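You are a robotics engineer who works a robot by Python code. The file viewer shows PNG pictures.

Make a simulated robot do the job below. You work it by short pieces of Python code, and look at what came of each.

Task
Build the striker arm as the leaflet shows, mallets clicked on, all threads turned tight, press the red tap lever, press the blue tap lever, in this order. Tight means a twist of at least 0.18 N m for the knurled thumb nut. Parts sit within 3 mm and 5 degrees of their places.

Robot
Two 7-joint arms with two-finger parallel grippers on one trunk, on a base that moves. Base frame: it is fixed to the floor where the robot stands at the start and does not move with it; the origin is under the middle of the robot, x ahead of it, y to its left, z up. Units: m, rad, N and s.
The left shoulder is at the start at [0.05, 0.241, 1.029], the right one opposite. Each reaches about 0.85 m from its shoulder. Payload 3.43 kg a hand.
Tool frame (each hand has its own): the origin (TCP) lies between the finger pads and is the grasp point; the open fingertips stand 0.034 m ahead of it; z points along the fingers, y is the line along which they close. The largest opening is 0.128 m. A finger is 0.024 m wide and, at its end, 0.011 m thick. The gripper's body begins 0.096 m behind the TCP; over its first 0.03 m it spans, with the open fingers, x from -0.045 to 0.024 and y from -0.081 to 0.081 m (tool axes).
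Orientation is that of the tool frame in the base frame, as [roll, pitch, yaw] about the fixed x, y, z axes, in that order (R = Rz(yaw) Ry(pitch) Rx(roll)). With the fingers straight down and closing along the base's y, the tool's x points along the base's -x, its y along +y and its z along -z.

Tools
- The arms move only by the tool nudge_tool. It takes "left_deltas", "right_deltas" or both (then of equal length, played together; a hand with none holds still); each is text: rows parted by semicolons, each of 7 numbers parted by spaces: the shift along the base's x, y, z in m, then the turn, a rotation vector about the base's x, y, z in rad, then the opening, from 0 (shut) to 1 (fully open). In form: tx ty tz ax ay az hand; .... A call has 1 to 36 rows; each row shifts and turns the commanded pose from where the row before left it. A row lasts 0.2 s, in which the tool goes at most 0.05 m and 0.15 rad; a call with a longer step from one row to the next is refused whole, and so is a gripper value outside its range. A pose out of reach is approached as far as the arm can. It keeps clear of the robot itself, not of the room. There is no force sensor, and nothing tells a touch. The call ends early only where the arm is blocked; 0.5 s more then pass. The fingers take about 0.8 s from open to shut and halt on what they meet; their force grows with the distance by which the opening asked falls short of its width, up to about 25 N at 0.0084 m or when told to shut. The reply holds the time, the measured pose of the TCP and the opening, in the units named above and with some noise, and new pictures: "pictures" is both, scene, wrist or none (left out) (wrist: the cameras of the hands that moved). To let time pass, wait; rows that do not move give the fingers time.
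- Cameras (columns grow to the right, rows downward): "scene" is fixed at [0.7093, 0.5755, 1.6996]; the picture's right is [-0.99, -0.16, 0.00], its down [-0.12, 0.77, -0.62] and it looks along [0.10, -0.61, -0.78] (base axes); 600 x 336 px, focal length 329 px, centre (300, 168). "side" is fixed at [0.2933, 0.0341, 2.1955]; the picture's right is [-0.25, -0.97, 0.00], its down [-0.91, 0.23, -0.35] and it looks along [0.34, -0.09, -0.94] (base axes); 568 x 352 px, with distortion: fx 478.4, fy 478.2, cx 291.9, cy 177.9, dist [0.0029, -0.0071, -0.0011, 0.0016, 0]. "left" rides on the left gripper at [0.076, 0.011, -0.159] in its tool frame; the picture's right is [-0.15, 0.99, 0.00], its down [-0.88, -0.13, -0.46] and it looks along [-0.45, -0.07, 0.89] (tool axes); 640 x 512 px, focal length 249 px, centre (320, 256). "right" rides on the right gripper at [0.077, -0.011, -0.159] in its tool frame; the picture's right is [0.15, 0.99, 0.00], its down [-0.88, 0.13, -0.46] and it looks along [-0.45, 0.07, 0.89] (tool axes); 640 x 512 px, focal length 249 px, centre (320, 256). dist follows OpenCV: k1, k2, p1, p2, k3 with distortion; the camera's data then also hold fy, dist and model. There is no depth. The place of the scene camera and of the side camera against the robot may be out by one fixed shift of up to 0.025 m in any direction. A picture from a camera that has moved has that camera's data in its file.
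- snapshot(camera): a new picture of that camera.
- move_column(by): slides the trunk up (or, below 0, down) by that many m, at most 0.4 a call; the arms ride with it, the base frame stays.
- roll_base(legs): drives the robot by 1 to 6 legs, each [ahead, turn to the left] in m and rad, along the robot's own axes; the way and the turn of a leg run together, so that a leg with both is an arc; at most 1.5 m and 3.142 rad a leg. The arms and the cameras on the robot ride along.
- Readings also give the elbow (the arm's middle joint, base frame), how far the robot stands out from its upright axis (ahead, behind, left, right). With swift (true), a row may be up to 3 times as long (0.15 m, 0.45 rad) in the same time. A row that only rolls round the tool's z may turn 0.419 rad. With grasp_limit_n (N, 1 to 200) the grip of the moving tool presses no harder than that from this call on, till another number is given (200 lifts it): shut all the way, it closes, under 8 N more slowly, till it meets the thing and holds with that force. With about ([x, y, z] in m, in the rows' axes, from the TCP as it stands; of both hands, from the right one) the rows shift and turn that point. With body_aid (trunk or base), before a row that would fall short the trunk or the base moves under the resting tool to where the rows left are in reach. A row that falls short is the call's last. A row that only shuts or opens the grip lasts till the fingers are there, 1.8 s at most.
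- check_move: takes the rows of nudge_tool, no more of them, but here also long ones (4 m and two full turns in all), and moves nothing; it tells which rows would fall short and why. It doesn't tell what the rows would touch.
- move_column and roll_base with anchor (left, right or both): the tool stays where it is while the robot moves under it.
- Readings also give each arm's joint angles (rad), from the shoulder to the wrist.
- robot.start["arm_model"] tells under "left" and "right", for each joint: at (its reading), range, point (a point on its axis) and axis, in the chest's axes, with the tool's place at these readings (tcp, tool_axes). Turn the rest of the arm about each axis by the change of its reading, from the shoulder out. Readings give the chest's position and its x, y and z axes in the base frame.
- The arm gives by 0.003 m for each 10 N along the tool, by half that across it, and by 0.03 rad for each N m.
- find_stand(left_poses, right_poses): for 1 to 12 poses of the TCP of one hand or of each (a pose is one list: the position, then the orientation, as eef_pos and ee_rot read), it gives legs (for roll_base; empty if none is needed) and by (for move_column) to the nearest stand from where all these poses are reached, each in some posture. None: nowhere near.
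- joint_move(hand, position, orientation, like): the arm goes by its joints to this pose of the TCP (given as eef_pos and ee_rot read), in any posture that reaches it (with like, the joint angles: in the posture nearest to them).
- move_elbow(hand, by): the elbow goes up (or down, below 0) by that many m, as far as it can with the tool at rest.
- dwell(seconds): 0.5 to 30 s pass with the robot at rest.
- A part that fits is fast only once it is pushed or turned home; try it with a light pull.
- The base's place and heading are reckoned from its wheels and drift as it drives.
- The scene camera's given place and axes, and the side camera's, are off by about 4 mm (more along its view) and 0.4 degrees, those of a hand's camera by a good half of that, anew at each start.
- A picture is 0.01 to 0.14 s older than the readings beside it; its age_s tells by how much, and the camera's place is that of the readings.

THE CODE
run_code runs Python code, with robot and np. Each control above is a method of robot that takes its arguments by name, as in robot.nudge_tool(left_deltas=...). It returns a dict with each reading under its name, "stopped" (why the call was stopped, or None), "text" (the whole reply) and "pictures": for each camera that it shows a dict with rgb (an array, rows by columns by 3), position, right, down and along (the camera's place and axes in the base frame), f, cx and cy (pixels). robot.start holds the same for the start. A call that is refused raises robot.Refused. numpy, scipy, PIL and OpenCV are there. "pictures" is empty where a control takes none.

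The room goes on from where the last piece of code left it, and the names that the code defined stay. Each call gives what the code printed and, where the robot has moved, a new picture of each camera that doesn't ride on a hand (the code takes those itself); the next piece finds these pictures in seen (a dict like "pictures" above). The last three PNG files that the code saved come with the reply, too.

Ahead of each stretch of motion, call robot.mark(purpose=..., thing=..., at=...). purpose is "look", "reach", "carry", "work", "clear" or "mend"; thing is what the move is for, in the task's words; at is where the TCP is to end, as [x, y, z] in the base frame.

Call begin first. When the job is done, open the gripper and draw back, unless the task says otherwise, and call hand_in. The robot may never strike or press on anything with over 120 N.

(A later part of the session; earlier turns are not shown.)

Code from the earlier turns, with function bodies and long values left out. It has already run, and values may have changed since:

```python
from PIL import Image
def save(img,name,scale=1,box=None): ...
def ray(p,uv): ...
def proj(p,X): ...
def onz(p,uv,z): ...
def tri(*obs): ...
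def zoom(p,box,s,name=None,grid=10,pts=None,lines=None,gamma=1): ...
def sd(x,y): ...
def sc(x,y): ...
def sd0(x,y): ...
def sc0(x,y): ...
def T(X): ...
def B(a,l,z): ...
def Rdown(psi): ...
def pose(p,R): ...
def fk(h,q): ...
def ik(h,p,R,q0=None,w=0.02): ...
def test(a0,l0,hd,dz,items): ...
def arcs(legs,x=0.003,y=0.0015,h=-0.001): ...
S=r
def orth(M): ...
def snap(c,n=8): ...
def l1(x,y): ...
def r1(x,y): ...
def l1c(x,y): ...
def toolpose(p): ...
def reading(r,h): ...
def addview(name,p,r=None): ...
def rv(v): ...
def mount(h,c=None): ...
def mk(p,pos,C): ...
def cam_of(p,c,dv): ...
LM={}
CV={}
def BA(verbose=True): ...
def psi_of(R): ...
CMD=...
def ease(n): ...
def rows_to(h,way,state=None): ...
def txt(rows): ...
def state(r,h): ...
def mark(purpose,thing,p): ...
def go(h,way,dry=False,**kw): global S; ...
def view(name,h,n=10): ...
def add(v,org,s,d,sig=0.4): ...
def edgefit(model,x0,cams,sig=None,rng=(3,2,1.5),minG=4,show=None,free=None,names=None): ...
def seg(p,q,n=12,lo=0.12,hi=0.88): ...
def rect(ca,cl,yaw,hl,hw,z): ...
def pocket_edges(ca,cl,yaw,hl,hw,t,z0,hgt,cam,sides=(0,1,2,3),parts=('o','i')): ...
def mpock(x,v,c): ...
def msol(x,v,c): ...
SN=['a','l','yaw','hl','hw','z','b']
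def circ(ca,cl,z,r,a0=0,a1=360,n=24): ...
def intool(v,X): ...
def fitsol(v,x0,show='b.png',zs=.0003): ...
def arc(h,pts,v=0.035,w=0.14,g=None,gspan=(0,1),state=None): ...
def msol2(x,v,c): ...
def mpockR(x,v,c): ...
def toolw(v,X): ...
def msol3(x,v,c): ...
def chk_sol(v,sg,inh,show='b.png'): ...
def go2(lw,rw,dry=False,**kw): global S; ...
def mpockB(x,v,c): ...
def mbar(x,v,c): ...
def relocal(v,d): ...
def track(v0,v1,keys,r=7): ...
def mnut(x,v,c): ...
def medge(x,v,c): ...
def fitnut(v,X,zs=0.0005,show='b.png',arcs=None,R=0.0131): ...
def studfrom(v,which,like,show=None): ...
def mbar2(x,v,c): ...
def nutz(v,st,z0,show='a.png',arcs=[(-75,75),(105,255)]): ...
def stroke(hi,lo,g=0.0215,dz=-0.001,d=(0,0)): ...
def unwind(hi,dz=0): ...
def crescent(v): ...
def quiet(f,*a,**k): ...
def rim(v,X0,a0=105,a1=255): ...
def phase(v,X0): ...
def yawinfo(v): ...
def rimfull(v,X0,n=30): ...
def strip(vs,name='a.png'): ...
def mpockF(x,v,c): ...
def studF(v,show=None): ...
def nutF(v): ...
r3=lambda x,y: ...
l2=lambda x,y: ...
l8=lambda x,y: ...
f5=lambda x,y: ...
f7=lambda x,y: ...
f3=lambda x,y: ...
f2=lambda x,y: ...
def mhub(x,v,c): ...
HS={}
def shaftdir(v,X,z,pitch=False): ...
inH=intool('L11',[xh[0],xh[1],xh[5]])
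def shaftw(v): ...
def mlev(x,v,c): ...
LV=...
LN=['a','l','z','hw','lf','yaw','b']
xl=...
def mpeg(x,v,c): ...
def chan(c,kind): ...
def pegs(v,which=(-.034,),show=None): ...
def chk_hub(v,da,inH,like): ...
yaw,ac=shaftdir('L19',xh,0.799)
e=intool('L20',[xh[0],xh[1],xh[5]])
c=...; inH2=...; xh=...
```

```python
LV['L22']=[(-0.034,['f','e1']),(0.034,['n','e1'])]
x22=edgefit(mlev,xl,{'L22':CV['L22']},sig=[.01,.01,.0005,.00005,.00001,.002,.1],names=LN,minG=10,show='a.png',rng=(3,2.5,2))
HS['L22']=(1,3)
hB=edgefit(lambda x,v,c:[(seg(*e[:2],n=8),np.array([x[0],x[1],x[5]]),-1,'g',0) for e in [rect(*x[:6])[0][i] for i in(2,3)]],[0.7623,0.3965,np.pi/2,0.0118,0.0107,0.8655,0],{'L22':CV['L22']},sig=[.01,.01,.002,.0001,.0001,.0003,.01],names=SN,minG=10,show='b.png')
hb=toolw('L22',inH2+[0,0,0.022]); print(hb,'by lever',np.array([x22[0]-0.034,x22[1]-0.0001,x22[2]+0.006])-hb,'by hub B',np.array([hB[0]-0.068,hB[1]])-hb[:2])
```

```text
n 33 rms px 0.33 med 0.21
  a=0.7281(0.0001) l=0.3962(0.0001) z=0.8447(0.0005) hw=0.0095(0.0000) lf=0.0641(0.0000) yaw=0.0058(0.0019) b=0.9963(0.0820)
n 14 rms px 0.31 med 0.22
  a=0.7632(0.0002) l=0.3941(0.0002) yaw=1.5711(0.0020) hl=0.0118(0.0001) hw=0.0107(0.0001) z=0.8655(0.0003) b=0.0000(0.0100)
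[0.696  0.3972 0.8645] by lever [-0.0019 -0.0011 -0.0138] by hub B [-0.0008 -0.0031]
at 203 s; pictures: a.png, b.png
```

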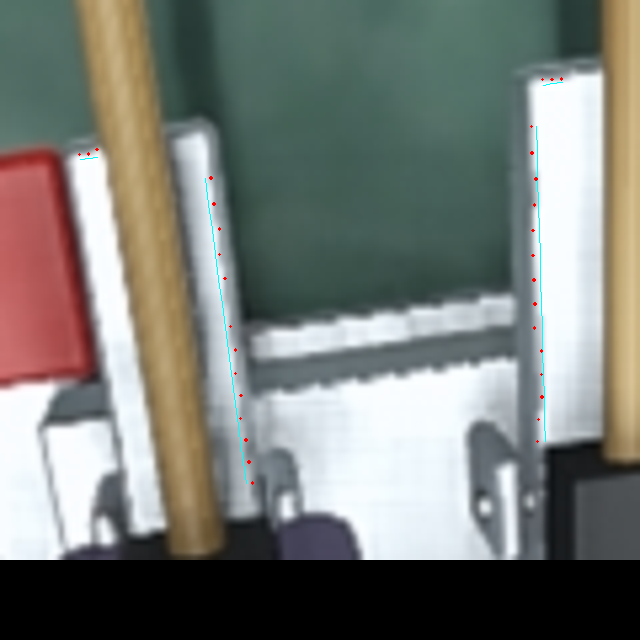

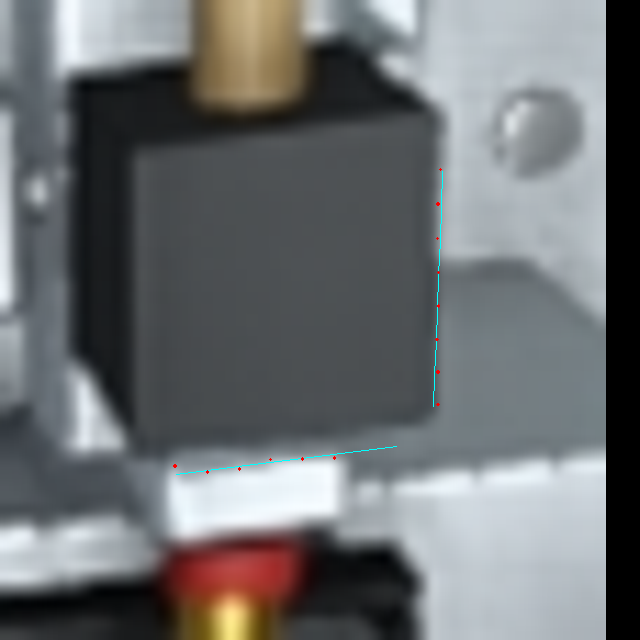

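```python
def chk2(v):
    c=view(v,'left'); LV[v]=LV['L22']
    xx=quiet(edgefit,mlev,xl,{v:c},sig=[.01,.01,.0005,.00005,.00001,.002,.1],names=LN,minG=10,rng=(3,2.5,2))
    hb=toolw(v,inH2+[0,0,0.022]); print('by lever',np.array([xx[0]-0.034,xx[1]-0.0001,xx[2]+0.006])-hb,'hub bottom',hb,shaftw(v)[:3]); return c
go('left',[dict(d=[-0.0016,-0.0010,-0.0105],dpsi=-0.45,n=3)])
c=chk2('L23'); zoom(c,(270,170,370,280),9,'a.png')
```

```text
left t=203.7 pos [0.6918 0.3963 0.8911] err [ 0.0004 -0.      0.0006] psi -90.27 cmd -90.30 tilt [-0.0036  0.002 ] gap 0.0214 q [1.546, 0.133, -1.497, 1.456, 1.541, -1.642, -0.649] stopped None
L23 cam-derived tool [0.6934 0.3959 0.893 ] psi -90.35
by lever [ 0.0004 -0.0003 -0.0035] hub bottom [0.6925 0.3956 0.8538] [(285.39, 14.7), (293.54, 13.27), (301.53, 12.4)]
at 204 s; pictures: scene, side, a.png
```

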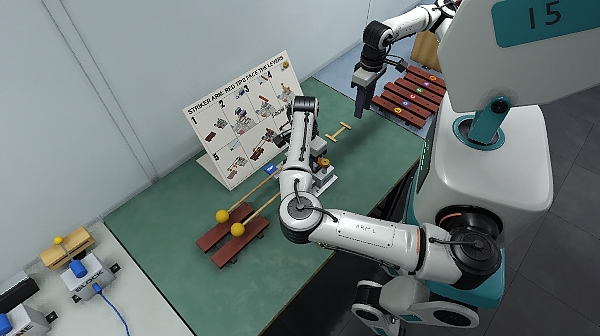

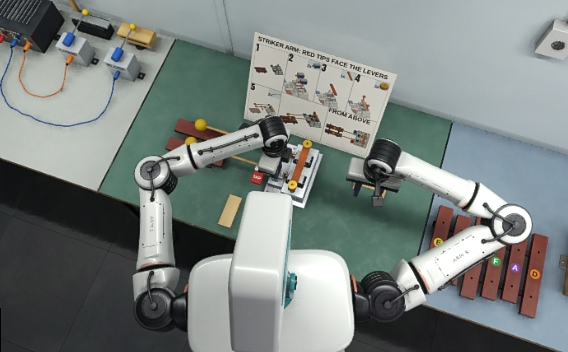

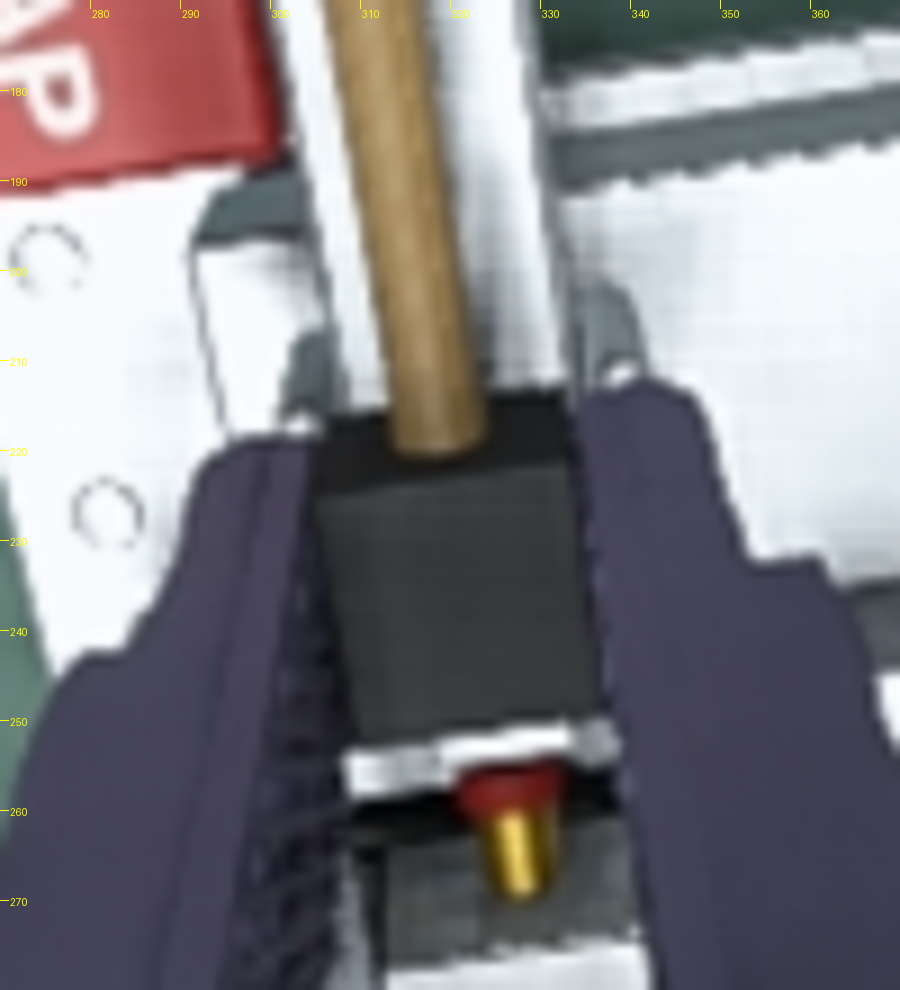

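```python
mark('work','second mallet',[0.6943,0.397,0.881])
go('left',[dict(d=[0.0006,0.0001,-0.003],n=1),dict(d=[0,0,-0.0125],n=5)])
c=chk2('L24'); zoom(c,(270,170,370,280),9,'a.png')
```

```text
left t=205.1 pos [0.6945 0.396  0.882 ] err [ 0.0025 -0.0005  0.007 ] psi -90.16 cmd -90.30 tilt [0.0026 0.002 ] gap 0.0215 q [1.527, 0.131, -1.506, 1.454, 1.518, -1.625, -0.648] stopped None
L24 cam-derived tool [0.6934 0.3972 0.8825] psi -90.25
by lever [-0.0005  0.0002  0.0063] hub bottom [0.694  0.3962 0.844 ] [(286.02, 14.63), (294.03, 13.47), (301.93, 12.33)]
at 205 s; pictures: scene, side, a.png
```

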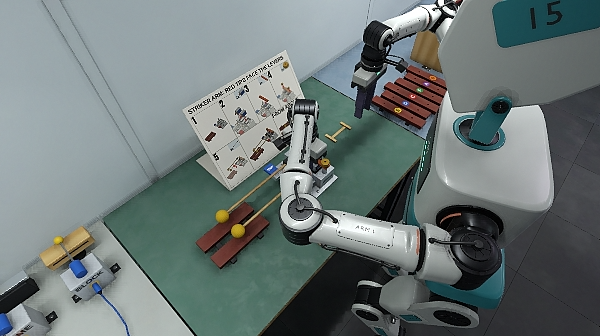

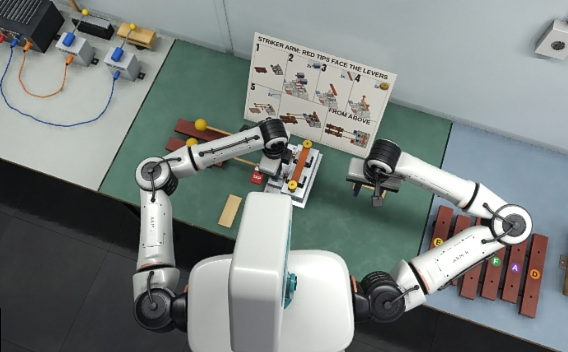

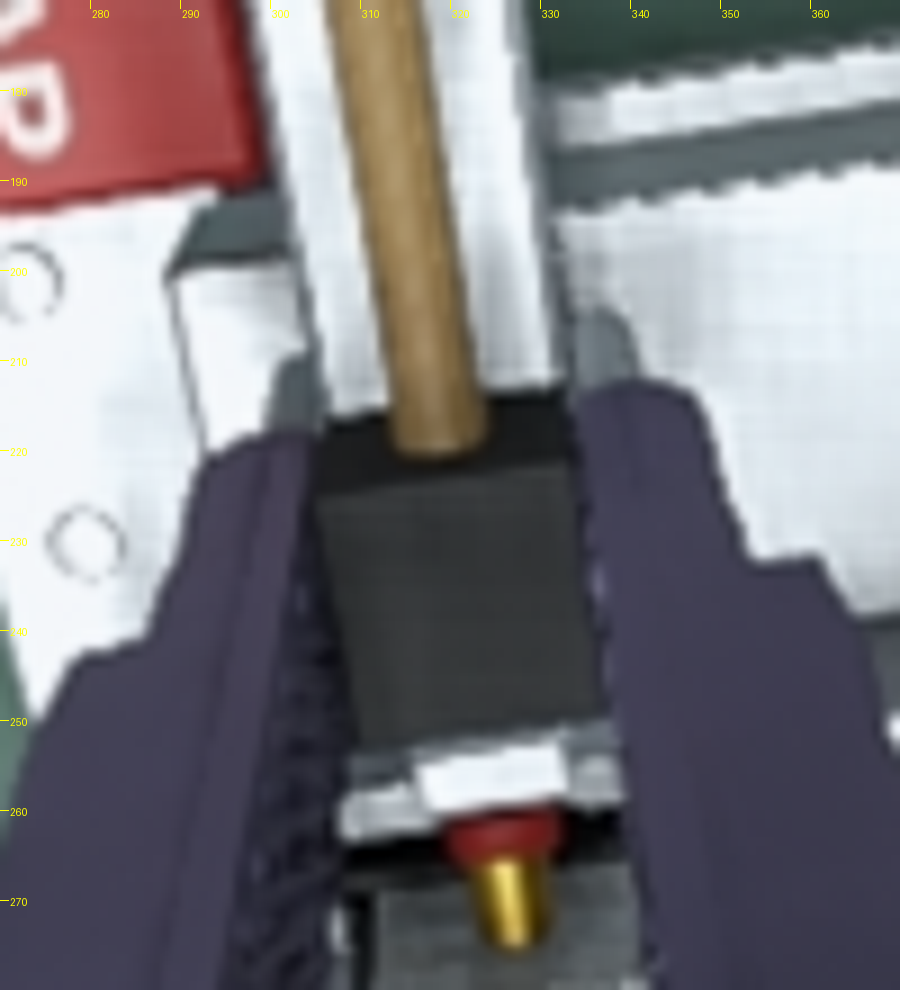

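```python
go('left',[dict(d=[0,0,-0.002],n=2)])
c=chk2('L25'); z0=S['left_eef_pos'][2]
go('left',[dict(p=[*CMD['left']['p'][:2],z0+0.004],n=4)])
c=chk2('L26')
Image.fromarray(np.hstack([np.array(zoom(CV[k],(280,180,360,280),8)) for k in('L25','L26')])).save('a.png')
```

```text
left t=205.7 pos [0.6944 0.396  0.8819] err [ 0.0024 -0.0005  0.0089] psi -90.16 cmd -90.30 tilt [0.0046 0.002 ] gap 0.0215 q [1.527, 0.131, -1.506, 1.456, 1.517, -1.625, -0.648] stopped None
L25 cam-derived tool [0.6934 0.3972 0.8824] psi -90.20
by lever [-0.0005  0.0002  0.0065] hub bottom [0.694  0.3961 0.8439] [(286.27, 14.6), (294.23, 13.6), (302.04, 12.33)]
left t=206.7 pos [0.6945 0.396  0.8817] err [ 0.0025 -0.0005 -0.0042] psi -90.16 cmd -90.30 tilt [0.0026 0.001 ] gap 0.0214 q [1.529, 0.134, -1.504, 1.463, 1.518, -1.627, -0.642] stopped None
L26 cam-derived tool [0.6935 0.3973 0.8823] psi -90.21
by lever [-0.0005  0.0002  0.0067] hub bottom [0.694  0.3961 0.8437] [(286.34, 14.67), (294.26, 13.53), (302.12, 12.37)]
at 207 s; pictures: scene, side, a.png
```

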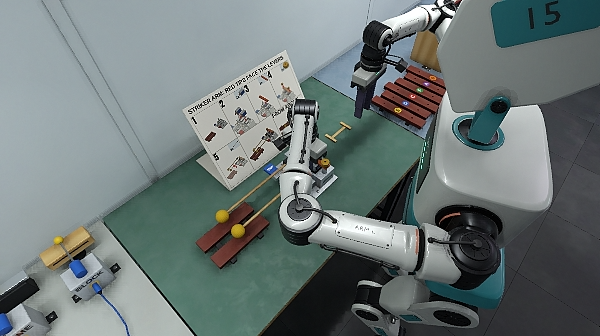

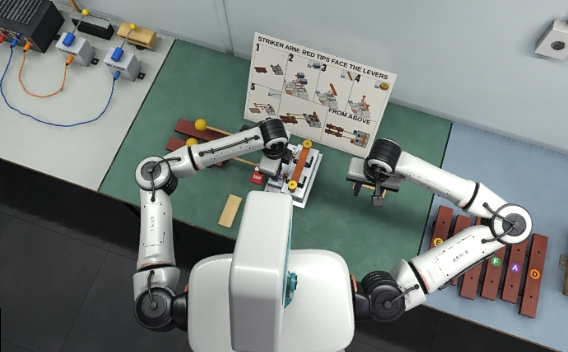

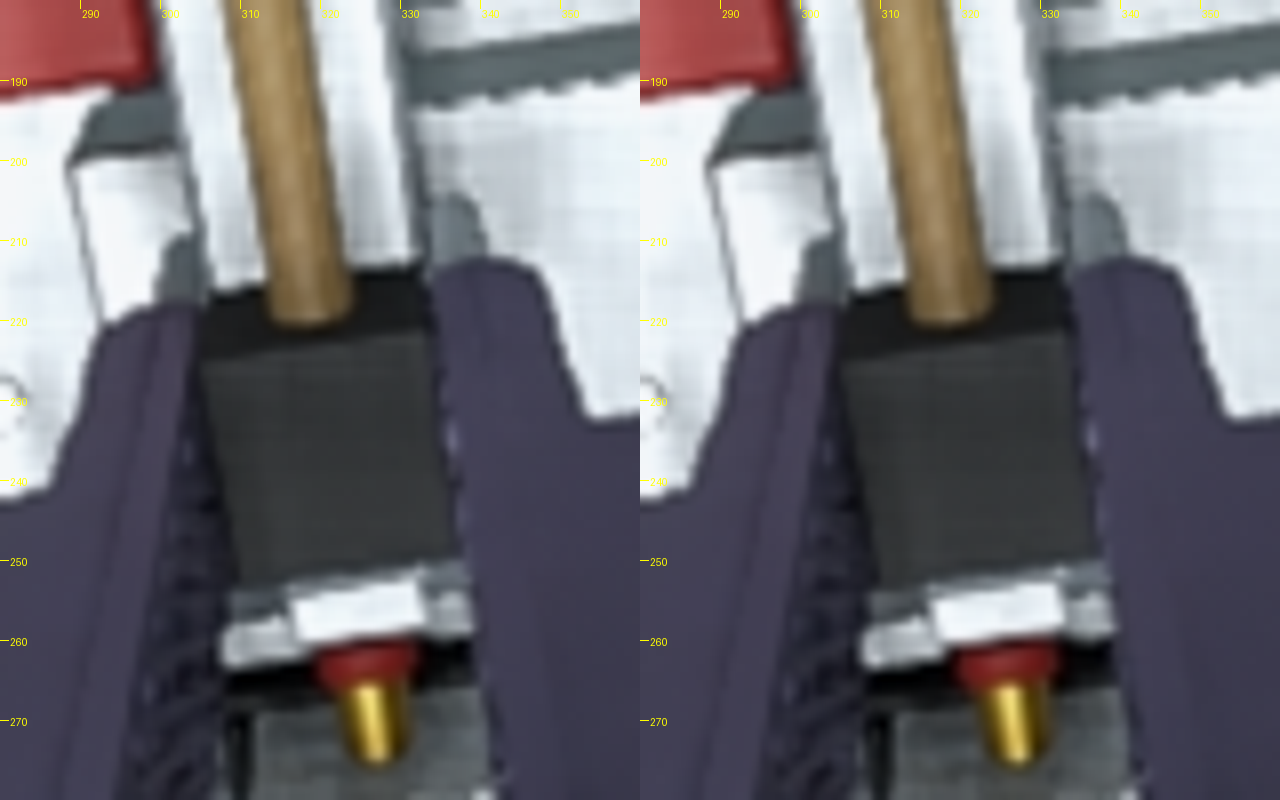

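```python
mark('clear','second mallet',[0.694,0.397,0.912])
go('left',[dict(p=[CMD['left']['p'][0]+0.0005,CMD['left']['p'][1],0.8822],n=1),dict(g=0.036,n=1),dict(d=[0,0,0.031],n=3)])
c=view('L27','left'); zoom(c,(230,110,470,330),5.4,'a.png')
LV['L27']=LV['L22']; x27=edgefit(mlev,xl,{'L27':c},sig=[.01,.01,.0005,.00005,.00001,.002,.1],names=LN,minG=10,rng=(3,2.5,2))
SC3=snap('scene',8); SD3=snap('side',8)
def ballpx(p,uv,r=11):
    im=p['rgb'].astype(float); u0,v0=int(uv[0]),int(uv[1]); sub=im[v0-r:v0+r+1,u0-r:u0+r+1]
    w=np.clip(((sub[...,1]-sub[...,2])/(sub[...,1]+sub[...,2]+1)-0.28)/0.2,0,1); yy,xx=np.mgrid[v0-r:v0+r+1,u0-r:u0+r+1]+.5
    return np.array([(w*xx).sum(),(w*yy).sum()])/w.sum(),w.sum()
def fixedcam(name,p): q=dict(CV[name]); q['rgb']=p['rgb']; return q
for nm,a_ in(('red',0.6943),('blue',0.7623)):
    u1=ballpx(SC3,proj(CV['SC'],[a_,0.6665,0.858])); print(nm,u1,proj(CV['SC'],[a_,0.6665,0.858]),proj(CV['SC'],[a_,0.6665,0.824]))
zoom(SC3,(185,150,345,280),7,'b.png')
print('xylo top',tri((CV['L8'],(838/2,340/2)),(CV['SC'],sc(508,556))),tri((CV['L8'],(1032/2,311/2)),(CV['SC'],sc(358,430)),(CV['SD'],sd(625,158))))
```

```text
left t=208.4 pos [0.6946 0.3974 0.9131] err [ 0.0021  0.001  -0.0001] psi -90.16 cmd -90.30 tilt [0.0026 0.001 ] gap 0.0355 q [1.573, 0.133, -1.461, 1.452, 1.557, -1.681, -0.648] stopped None
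L27 cam-derived tool [0.6945 0.3969 0.9149] psi -90.05
n 33 rms px 0.26 med 0.12
  a=0.7280(0.0001) l=0.3956(0.0001) z=0.8445(0.0006) hw=0.0096(0.0001) lf=0.0641(0.0000) yaw=0.0053(0.0020) b=1.1118(0.1122)
red (array([238.3774, 230.4875]), np.float64(208.24128338403006)) [238.0256 230.9938] [239.7615 236.532 ]
blue (array([223.3111, 217.2334]), np.float64(154.43793151696906)) [222.417  216.3813] [224.5337 222.1617]
xylo top (array([0.6708, 0.5727, 0.8087]), [0.0004, 0.0004]) (array([0.7832, 0.5724, 0.8041]), [0.0009, 0.0005, 0.0014])
at 208 s; pictures: scene, side, a.png, b.png
```

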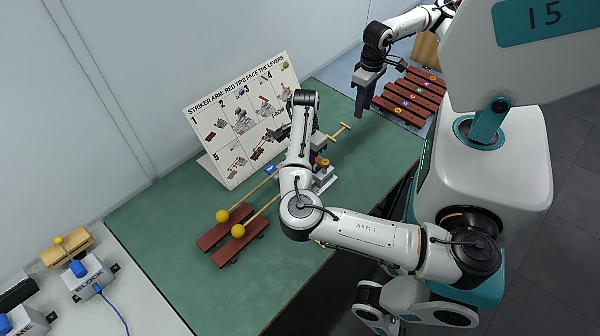

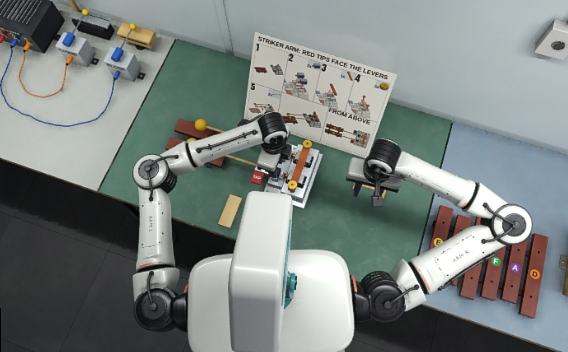

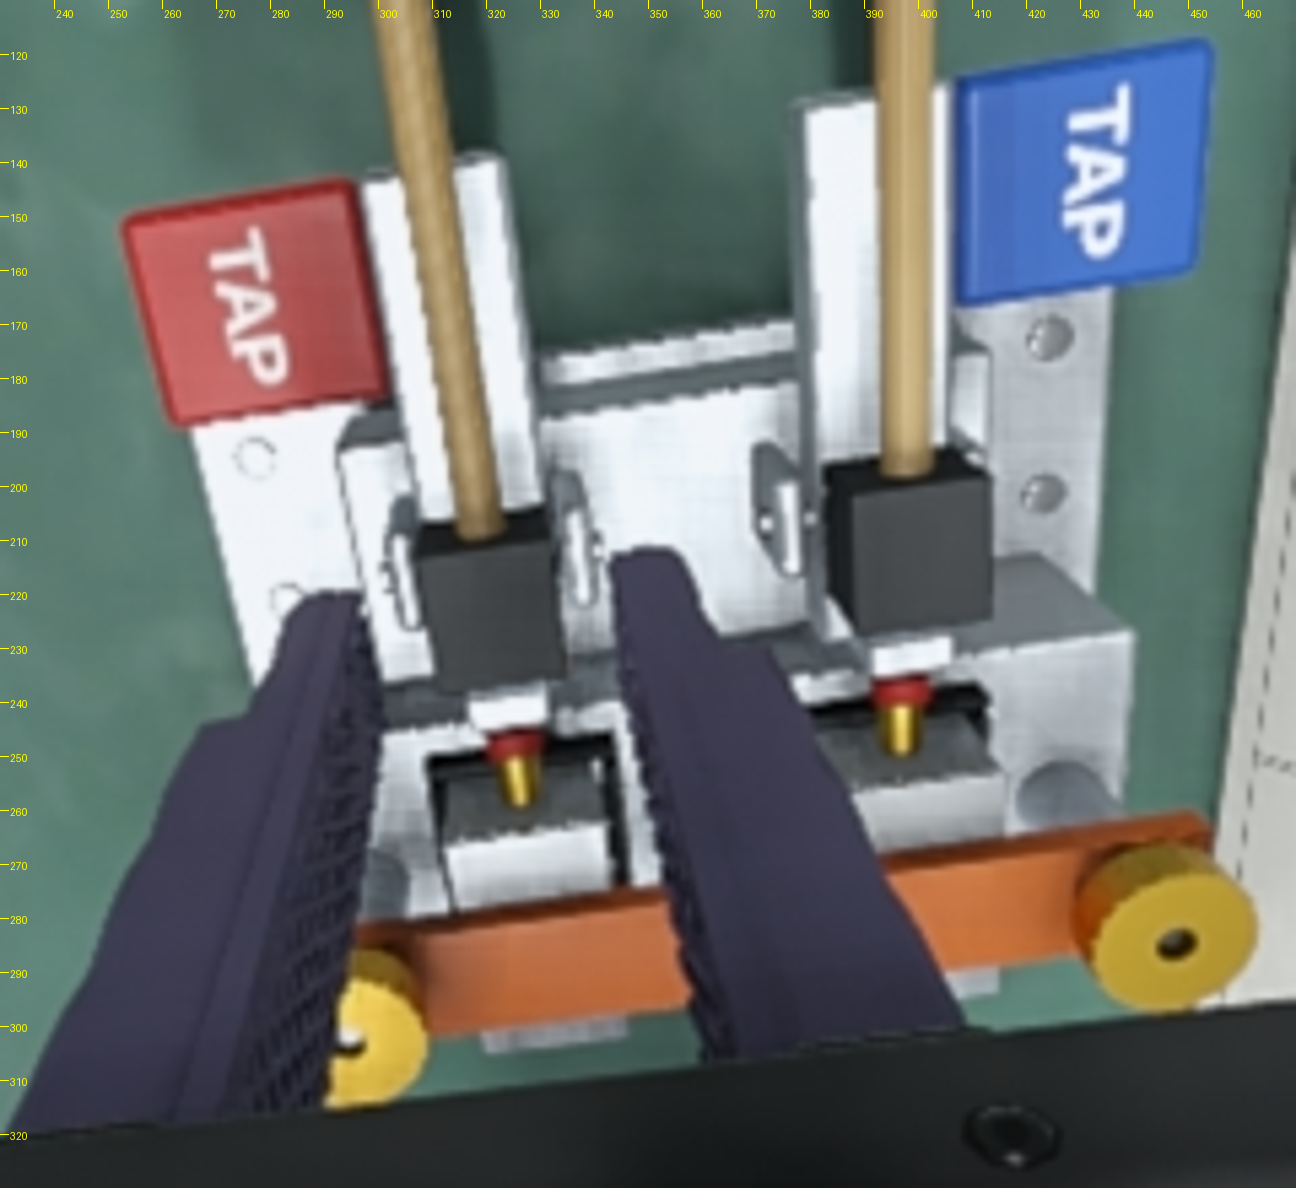

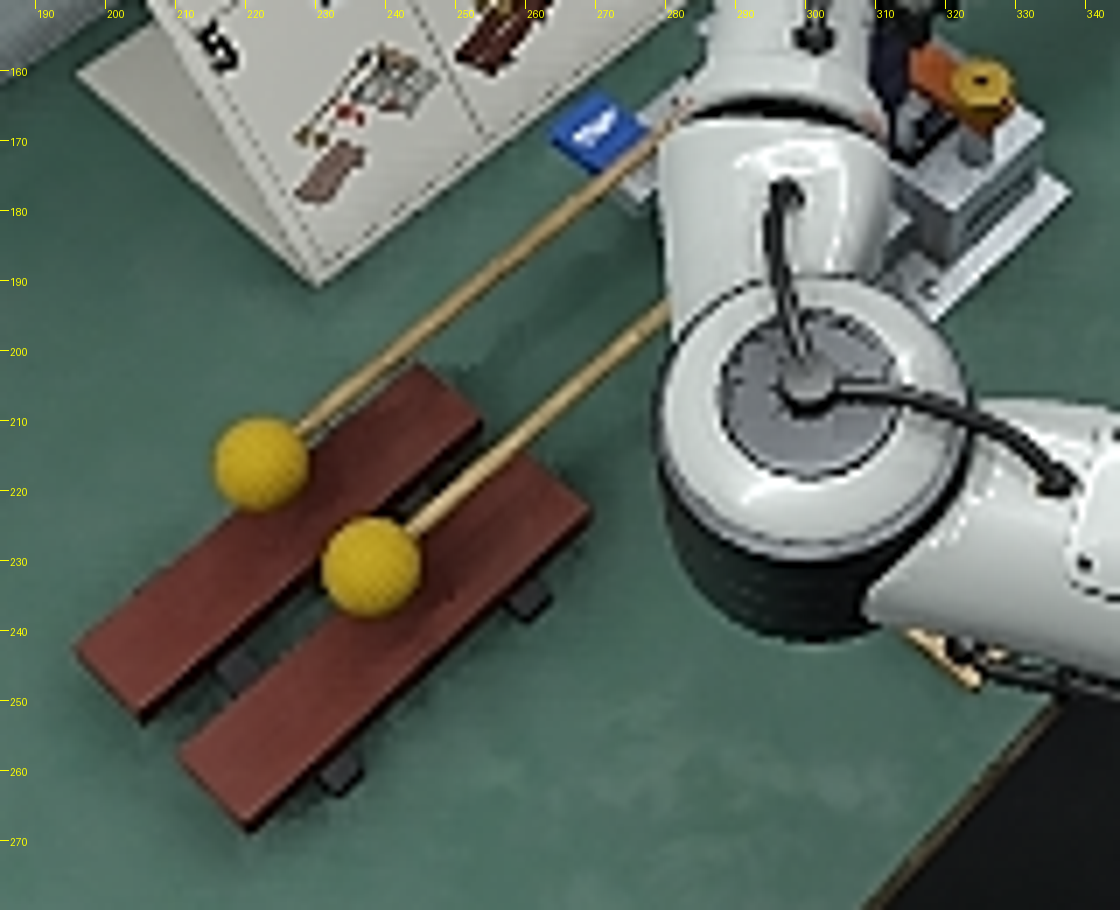

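```python
import inspect
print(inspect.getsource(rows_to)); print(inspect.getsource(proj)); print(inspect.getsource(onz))
P0=snap('scene',10); D0=snap('side',10)
cl=view('L70','left')
def rect(a0,a1,l0,l1,z): return [(a0,l0,z),(a1,l0,z),(a1,l1,z),(a0,l1,z),(a0,l0,z)]
Ls=[rect(0.6447,0.6807,0.430,0.461,0.844),rect(0.7763,0.8123,0.430,0.461,0.844)]
zoom(P0,(170,140,330,270),6,'a.png',lines=[proj(CV['SC'],np.array(L)) for L in Ls])
print(type(cl), cl.keys())
```

```text
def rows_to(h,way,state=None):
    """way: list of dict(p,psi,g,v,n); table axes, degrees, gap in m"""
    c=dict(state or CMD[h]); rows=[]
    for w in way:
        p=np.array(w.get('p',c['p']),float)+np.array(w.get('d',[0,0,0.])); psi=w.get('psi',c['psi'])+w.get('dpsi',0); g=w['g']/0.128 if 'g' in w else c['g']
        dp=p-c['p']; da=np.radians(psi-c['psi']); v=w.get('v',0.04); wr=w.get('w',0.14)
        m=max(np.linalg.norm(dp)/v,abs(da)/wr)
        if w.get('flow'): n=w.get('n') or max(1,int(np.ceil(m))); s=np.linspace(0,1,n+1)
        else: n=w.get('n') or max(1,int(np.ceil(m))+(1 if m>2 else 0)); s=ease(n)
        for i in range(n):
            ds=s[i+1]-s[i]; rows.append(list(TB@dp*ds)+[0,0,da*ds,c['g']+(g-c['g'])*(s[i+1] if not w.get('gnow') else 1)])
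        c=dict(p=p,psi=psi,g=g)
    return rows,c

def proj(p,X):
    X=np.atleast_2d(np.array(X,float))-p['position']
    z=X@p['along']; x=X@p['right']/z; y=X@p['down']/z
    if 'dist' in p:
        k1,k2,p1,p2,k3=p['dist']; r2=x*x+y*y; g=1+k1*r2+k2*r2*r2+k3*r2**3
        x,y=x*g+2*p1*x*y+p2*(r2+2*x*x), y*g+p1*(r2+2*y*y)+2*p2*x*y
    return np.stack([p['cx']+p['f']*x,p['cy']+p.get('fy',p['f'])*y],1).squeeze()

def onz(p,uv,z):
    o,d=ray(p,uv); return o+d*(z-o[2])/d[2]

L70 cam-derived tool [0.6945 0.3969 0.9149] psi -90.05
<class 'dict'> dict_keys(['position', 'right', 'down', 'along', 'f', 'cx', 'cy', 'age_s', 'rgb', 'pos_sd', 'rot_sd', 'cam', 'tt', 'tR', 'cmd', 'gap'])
at 208 s; pictures: a.png
```

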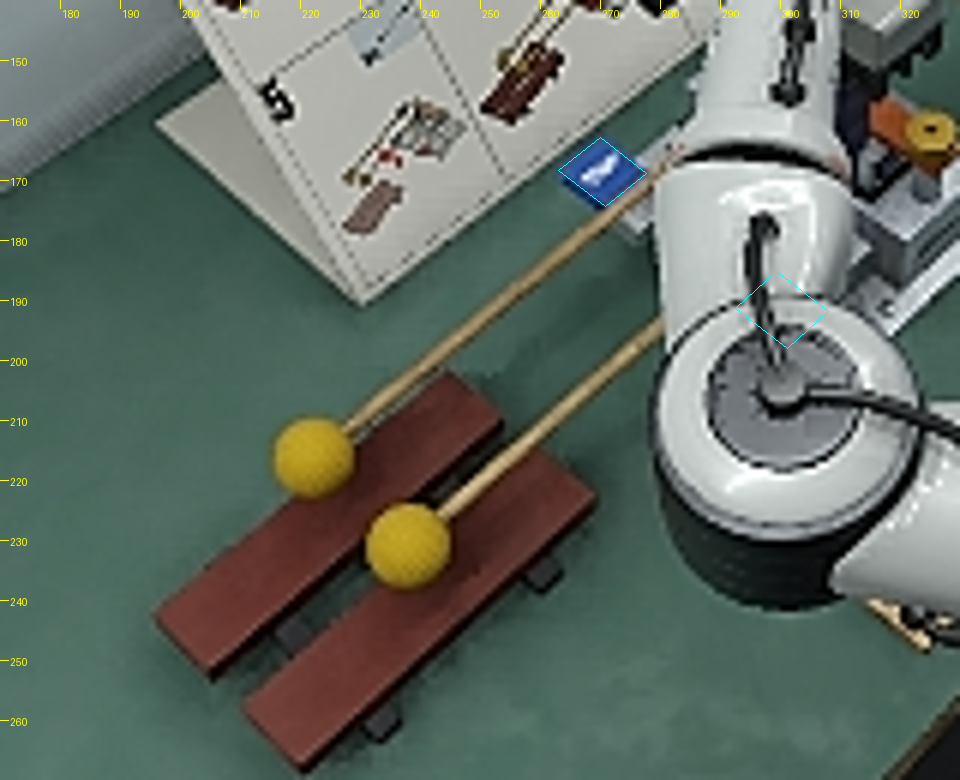

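```python
zoom(cl,(160,100,520,420),3,'a.png',grid=20,lines=[proj(cl,np.array(L)) for L in Ls])
zoom(cl,(0,0,640,512),1.6,'b.png',grid=0)
zoom(D0,(0,0,568,352),2,'c.png',grid=0)
```

```text
at 208 s; pictures: a.png, b.png, c.png
```

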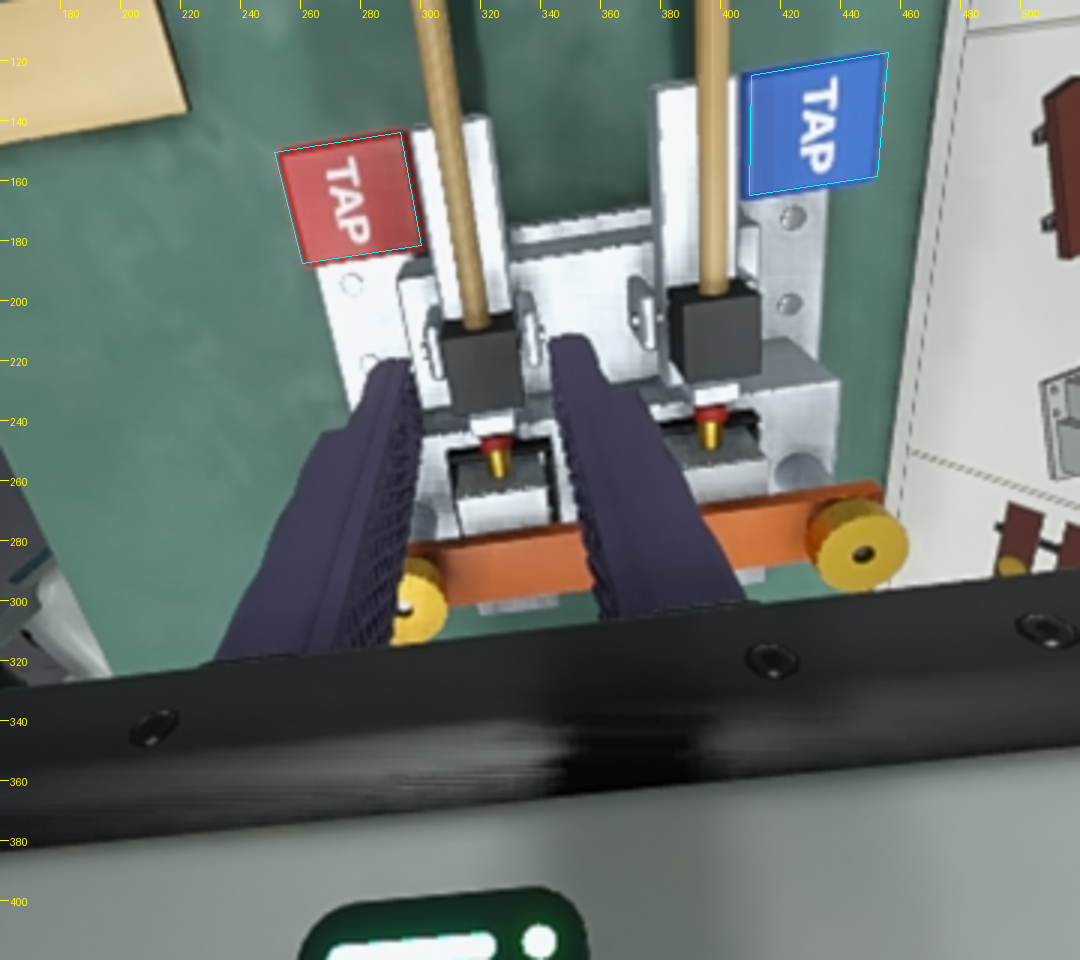

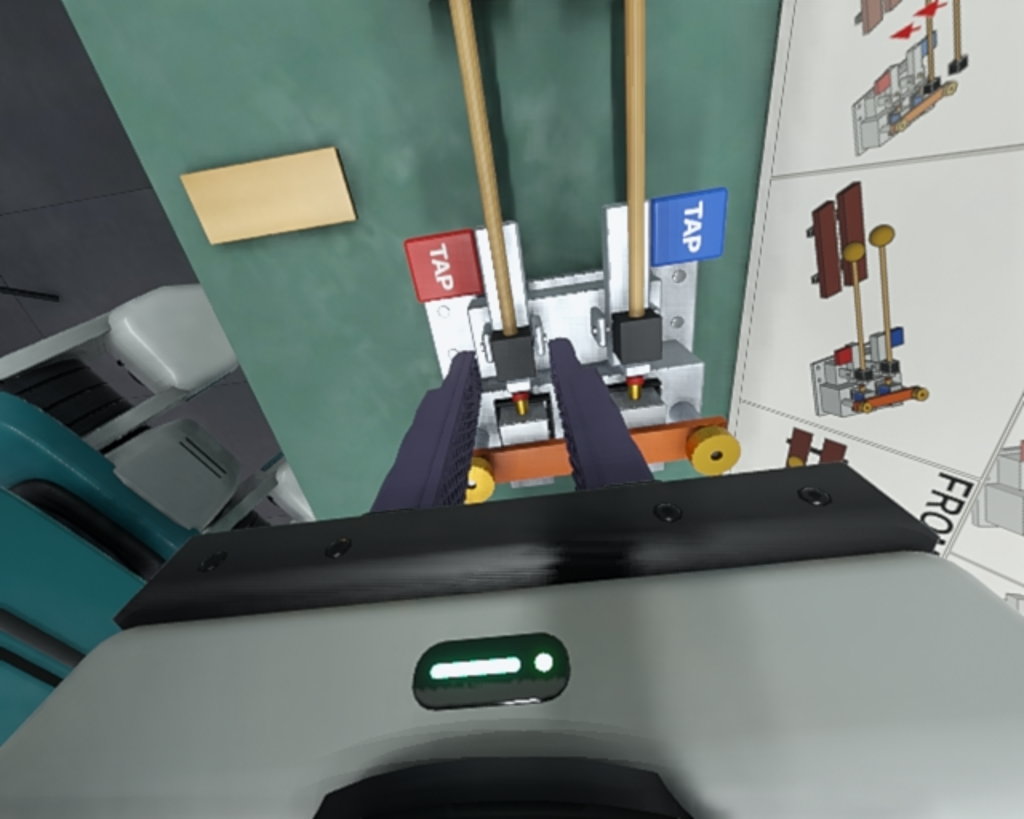

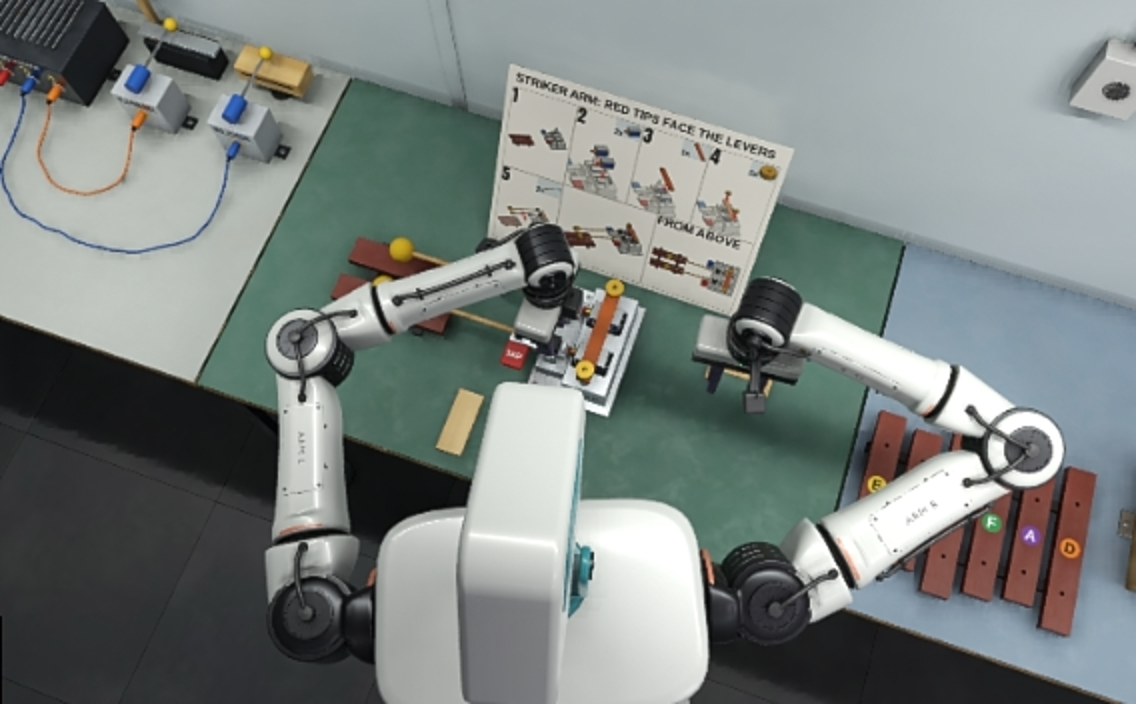

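```python
print('rest', ballpx(P0,(238.4,230.5)), ballpx(P0,(222.4,216.4)))
mark('reach','red tap lever',(0.661,0.449,0.881))
go('left',arc('left',[(0.677,0.424,0.911,-90.3),(0.663,0.445,0.899,-90.3),(0.661,0.449,0.881,-90.3)],v=0.02,g=0.0,gspan=(0,0.55)))
c1=view('L71','left'); P1=snap('scene',8)
print('now', ballpx(P1,(238.4,230.5)), ballpx(P1,(222.4,216.4)))
zoom(c1,(200,120,460,330),4,'a.png',grid=20,lines=[proj(c1,np.array(L)) for L in Ls])
zoom(P1,(170,140,330,270),6,'b.png',lines=[proj(CV['SC'],np.array(L)) for L in Ls])
```

```text
rest (array([238.3248, 230.5368]), np.float64(206.17727712740788)) (array([223.3086, 217.2251]), np.float64(153.82481308182037))
left t=209.8 pos [0.6645 0.4498 0.8815] err [0.0035 0.0008 0.0005] psi -90.16 cmd -90.30 tilt [0.0026 0.001 ] gap 0.0 q [1.511, 0.33, -1.496, 1.648, 1.515, -1.63, -0.654] stopped None
L71 cam-derived tool [0.6633 0.4508 0.8825] psi -90.20
now (array([238.4588, 230.6127]), np.float64(205.65368502043628)) (array([223.2332, 217.1418]), np.float64(151.73029542098982))
at 210 s; pictures: scene, side, a.png, b.png
```

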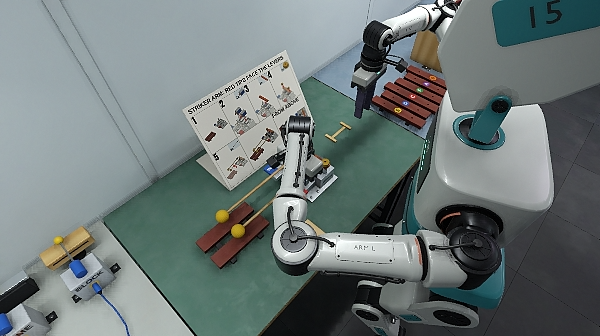

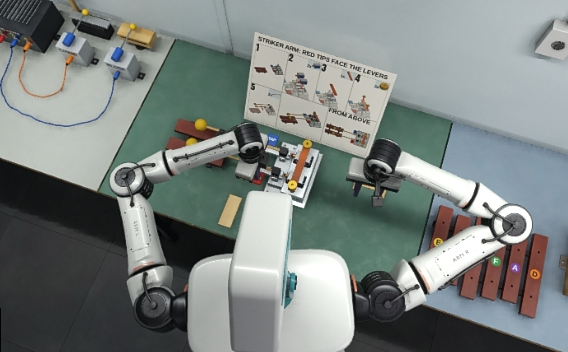

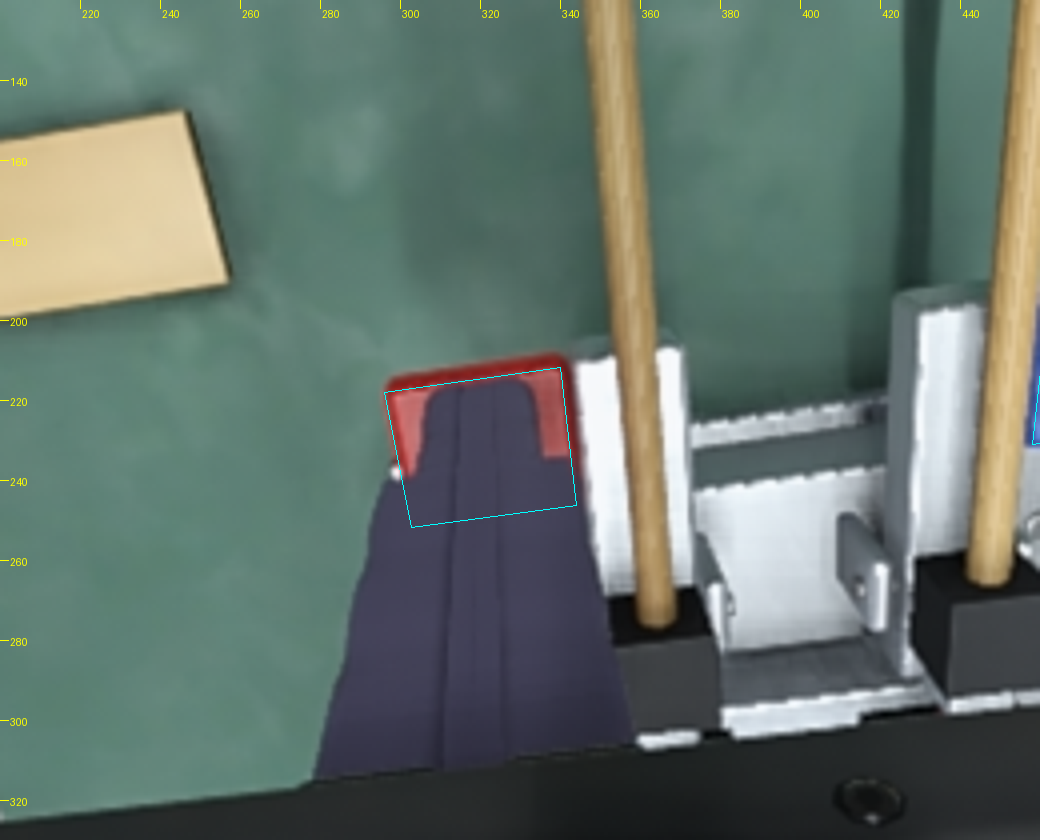

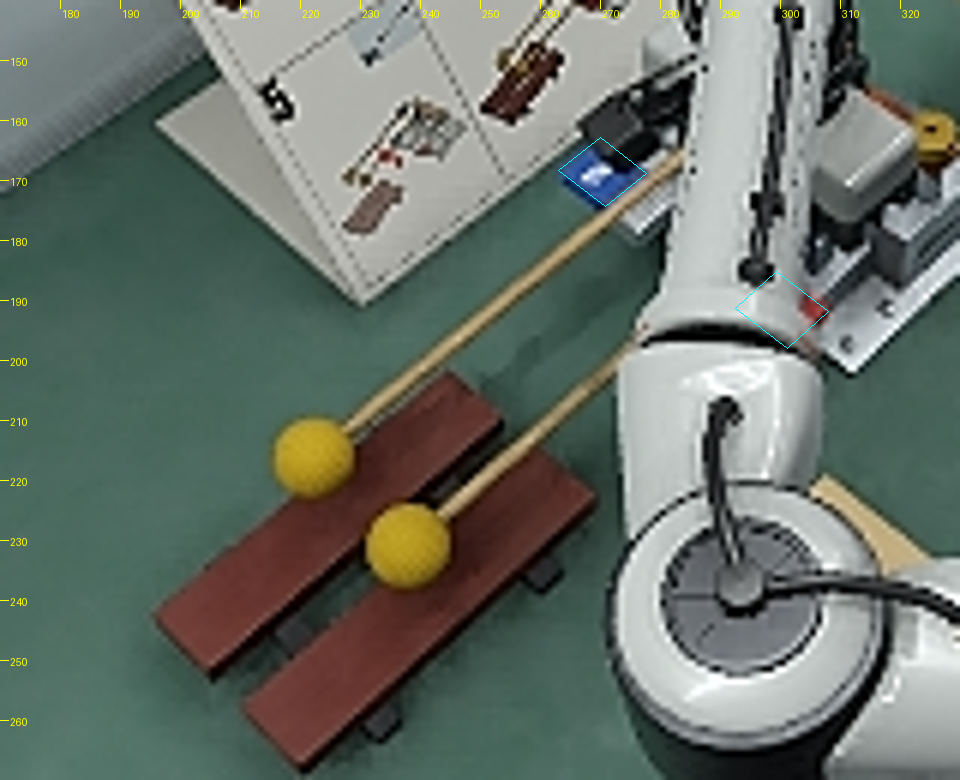

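```python
mark('work','red tap lever',(0.661,0.4485,0.872))
go('left',[dict(p=(0.661,0.4485,0.873),n=4)])
c2=view('L72','left'); P2=snap('scene',8)
print('now', ballpx(P2,(239,233)), ballpx(P2,(222.4,216.4)))
zoom(c2,(200,120,460,330),4,'a.png',grid=20,lines=[proj(c2,np.array(L)) for L in Ls])
zoom(P2,(190,190,280,270),10,'b.png',pts=[(238.4,230.5),(240.1,236.0)])
```

```text
left t=210.8 pos [0.6625 0.4482 0.8751] err [ 0.0015 -0.0003  0.0021] psi -90.04 cmd -90.30 tilt [0.0046 0.004 ] gap 0.0 q [1.503, 0.33, -1.501, 1.649, 1.504, -1.623, -0.651] stopped None
L72 cam-derived tool [0.6637 0.449  0.8759] psi -90.11
now (array([239.9968, 236.049 ]), np.float64(201.45499374346173)) (array([222.9165, 216.879 ]), np.float64(148.27651874978835))
at 211 s; pictures: scene, side, a.png, b.png
```

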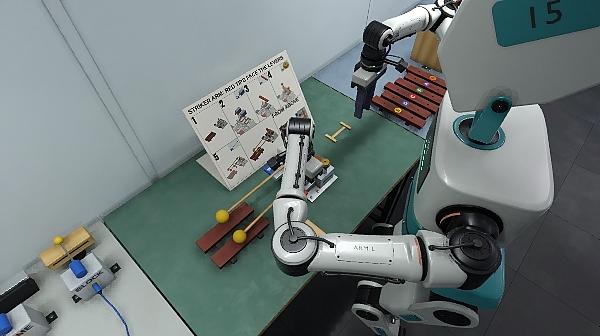

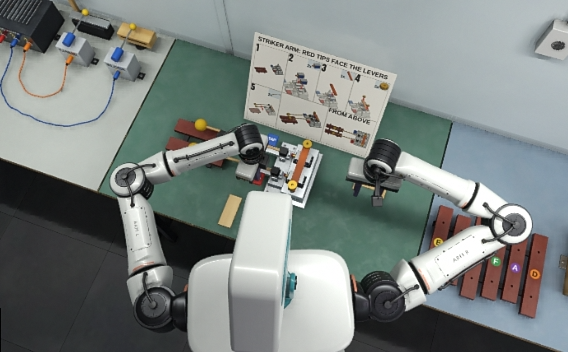

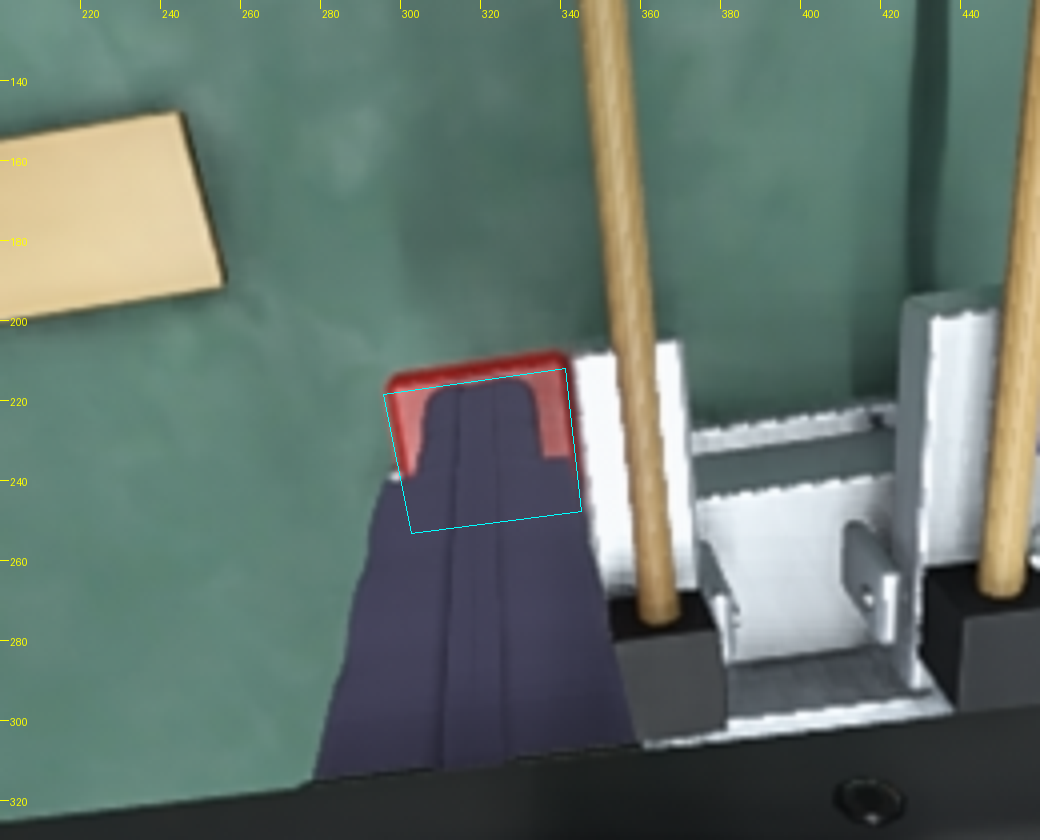

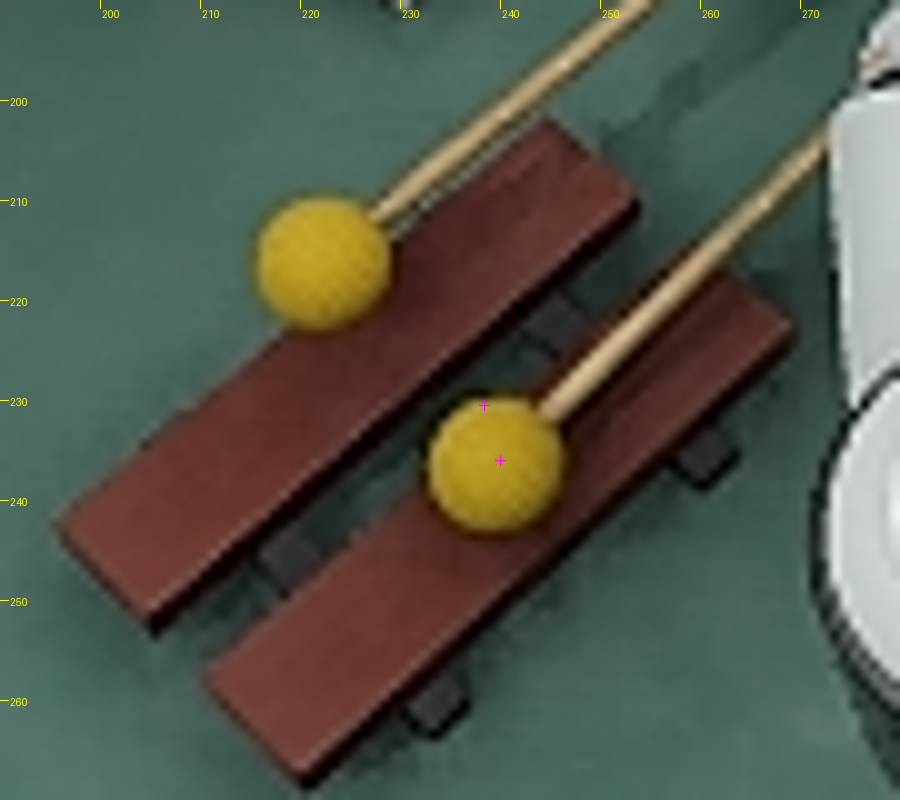

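```python
go('left',[dict(p=(0.661,0.4485,0.872),n=1)])
c3=view('L73','left'); P3=snap('scene',10)
print('now', ballpx(P3,(239,235)), ballpx(P2,(239,235)))
zoom(P3,(190,190,280,270),10,'b.png',pts=[(238.4,230.5),(240.1,236.0)])
```

```text
left t=211.3 pos [0.6624 0.4483 0.8751] err [ 0.0014 -0.0002  0.0031] psi -90.04 cmd -90.30 tilt [0.0046 0.002 ] gap 0.0 q [1.501, 0.332, -1.501, 1.651, 1.503, -1.621, -0.651] stopped None
L73 cam-derived tool [0.6636 0.449  0.8759] psi -90.10
now (array([240.0075, 236.2118]), np.float64(204.48556779718814)) (array([240.0537, 236.2142]), np.float64(202.45499374346173))
at 211 s; pictures: scene, side, b.png
```

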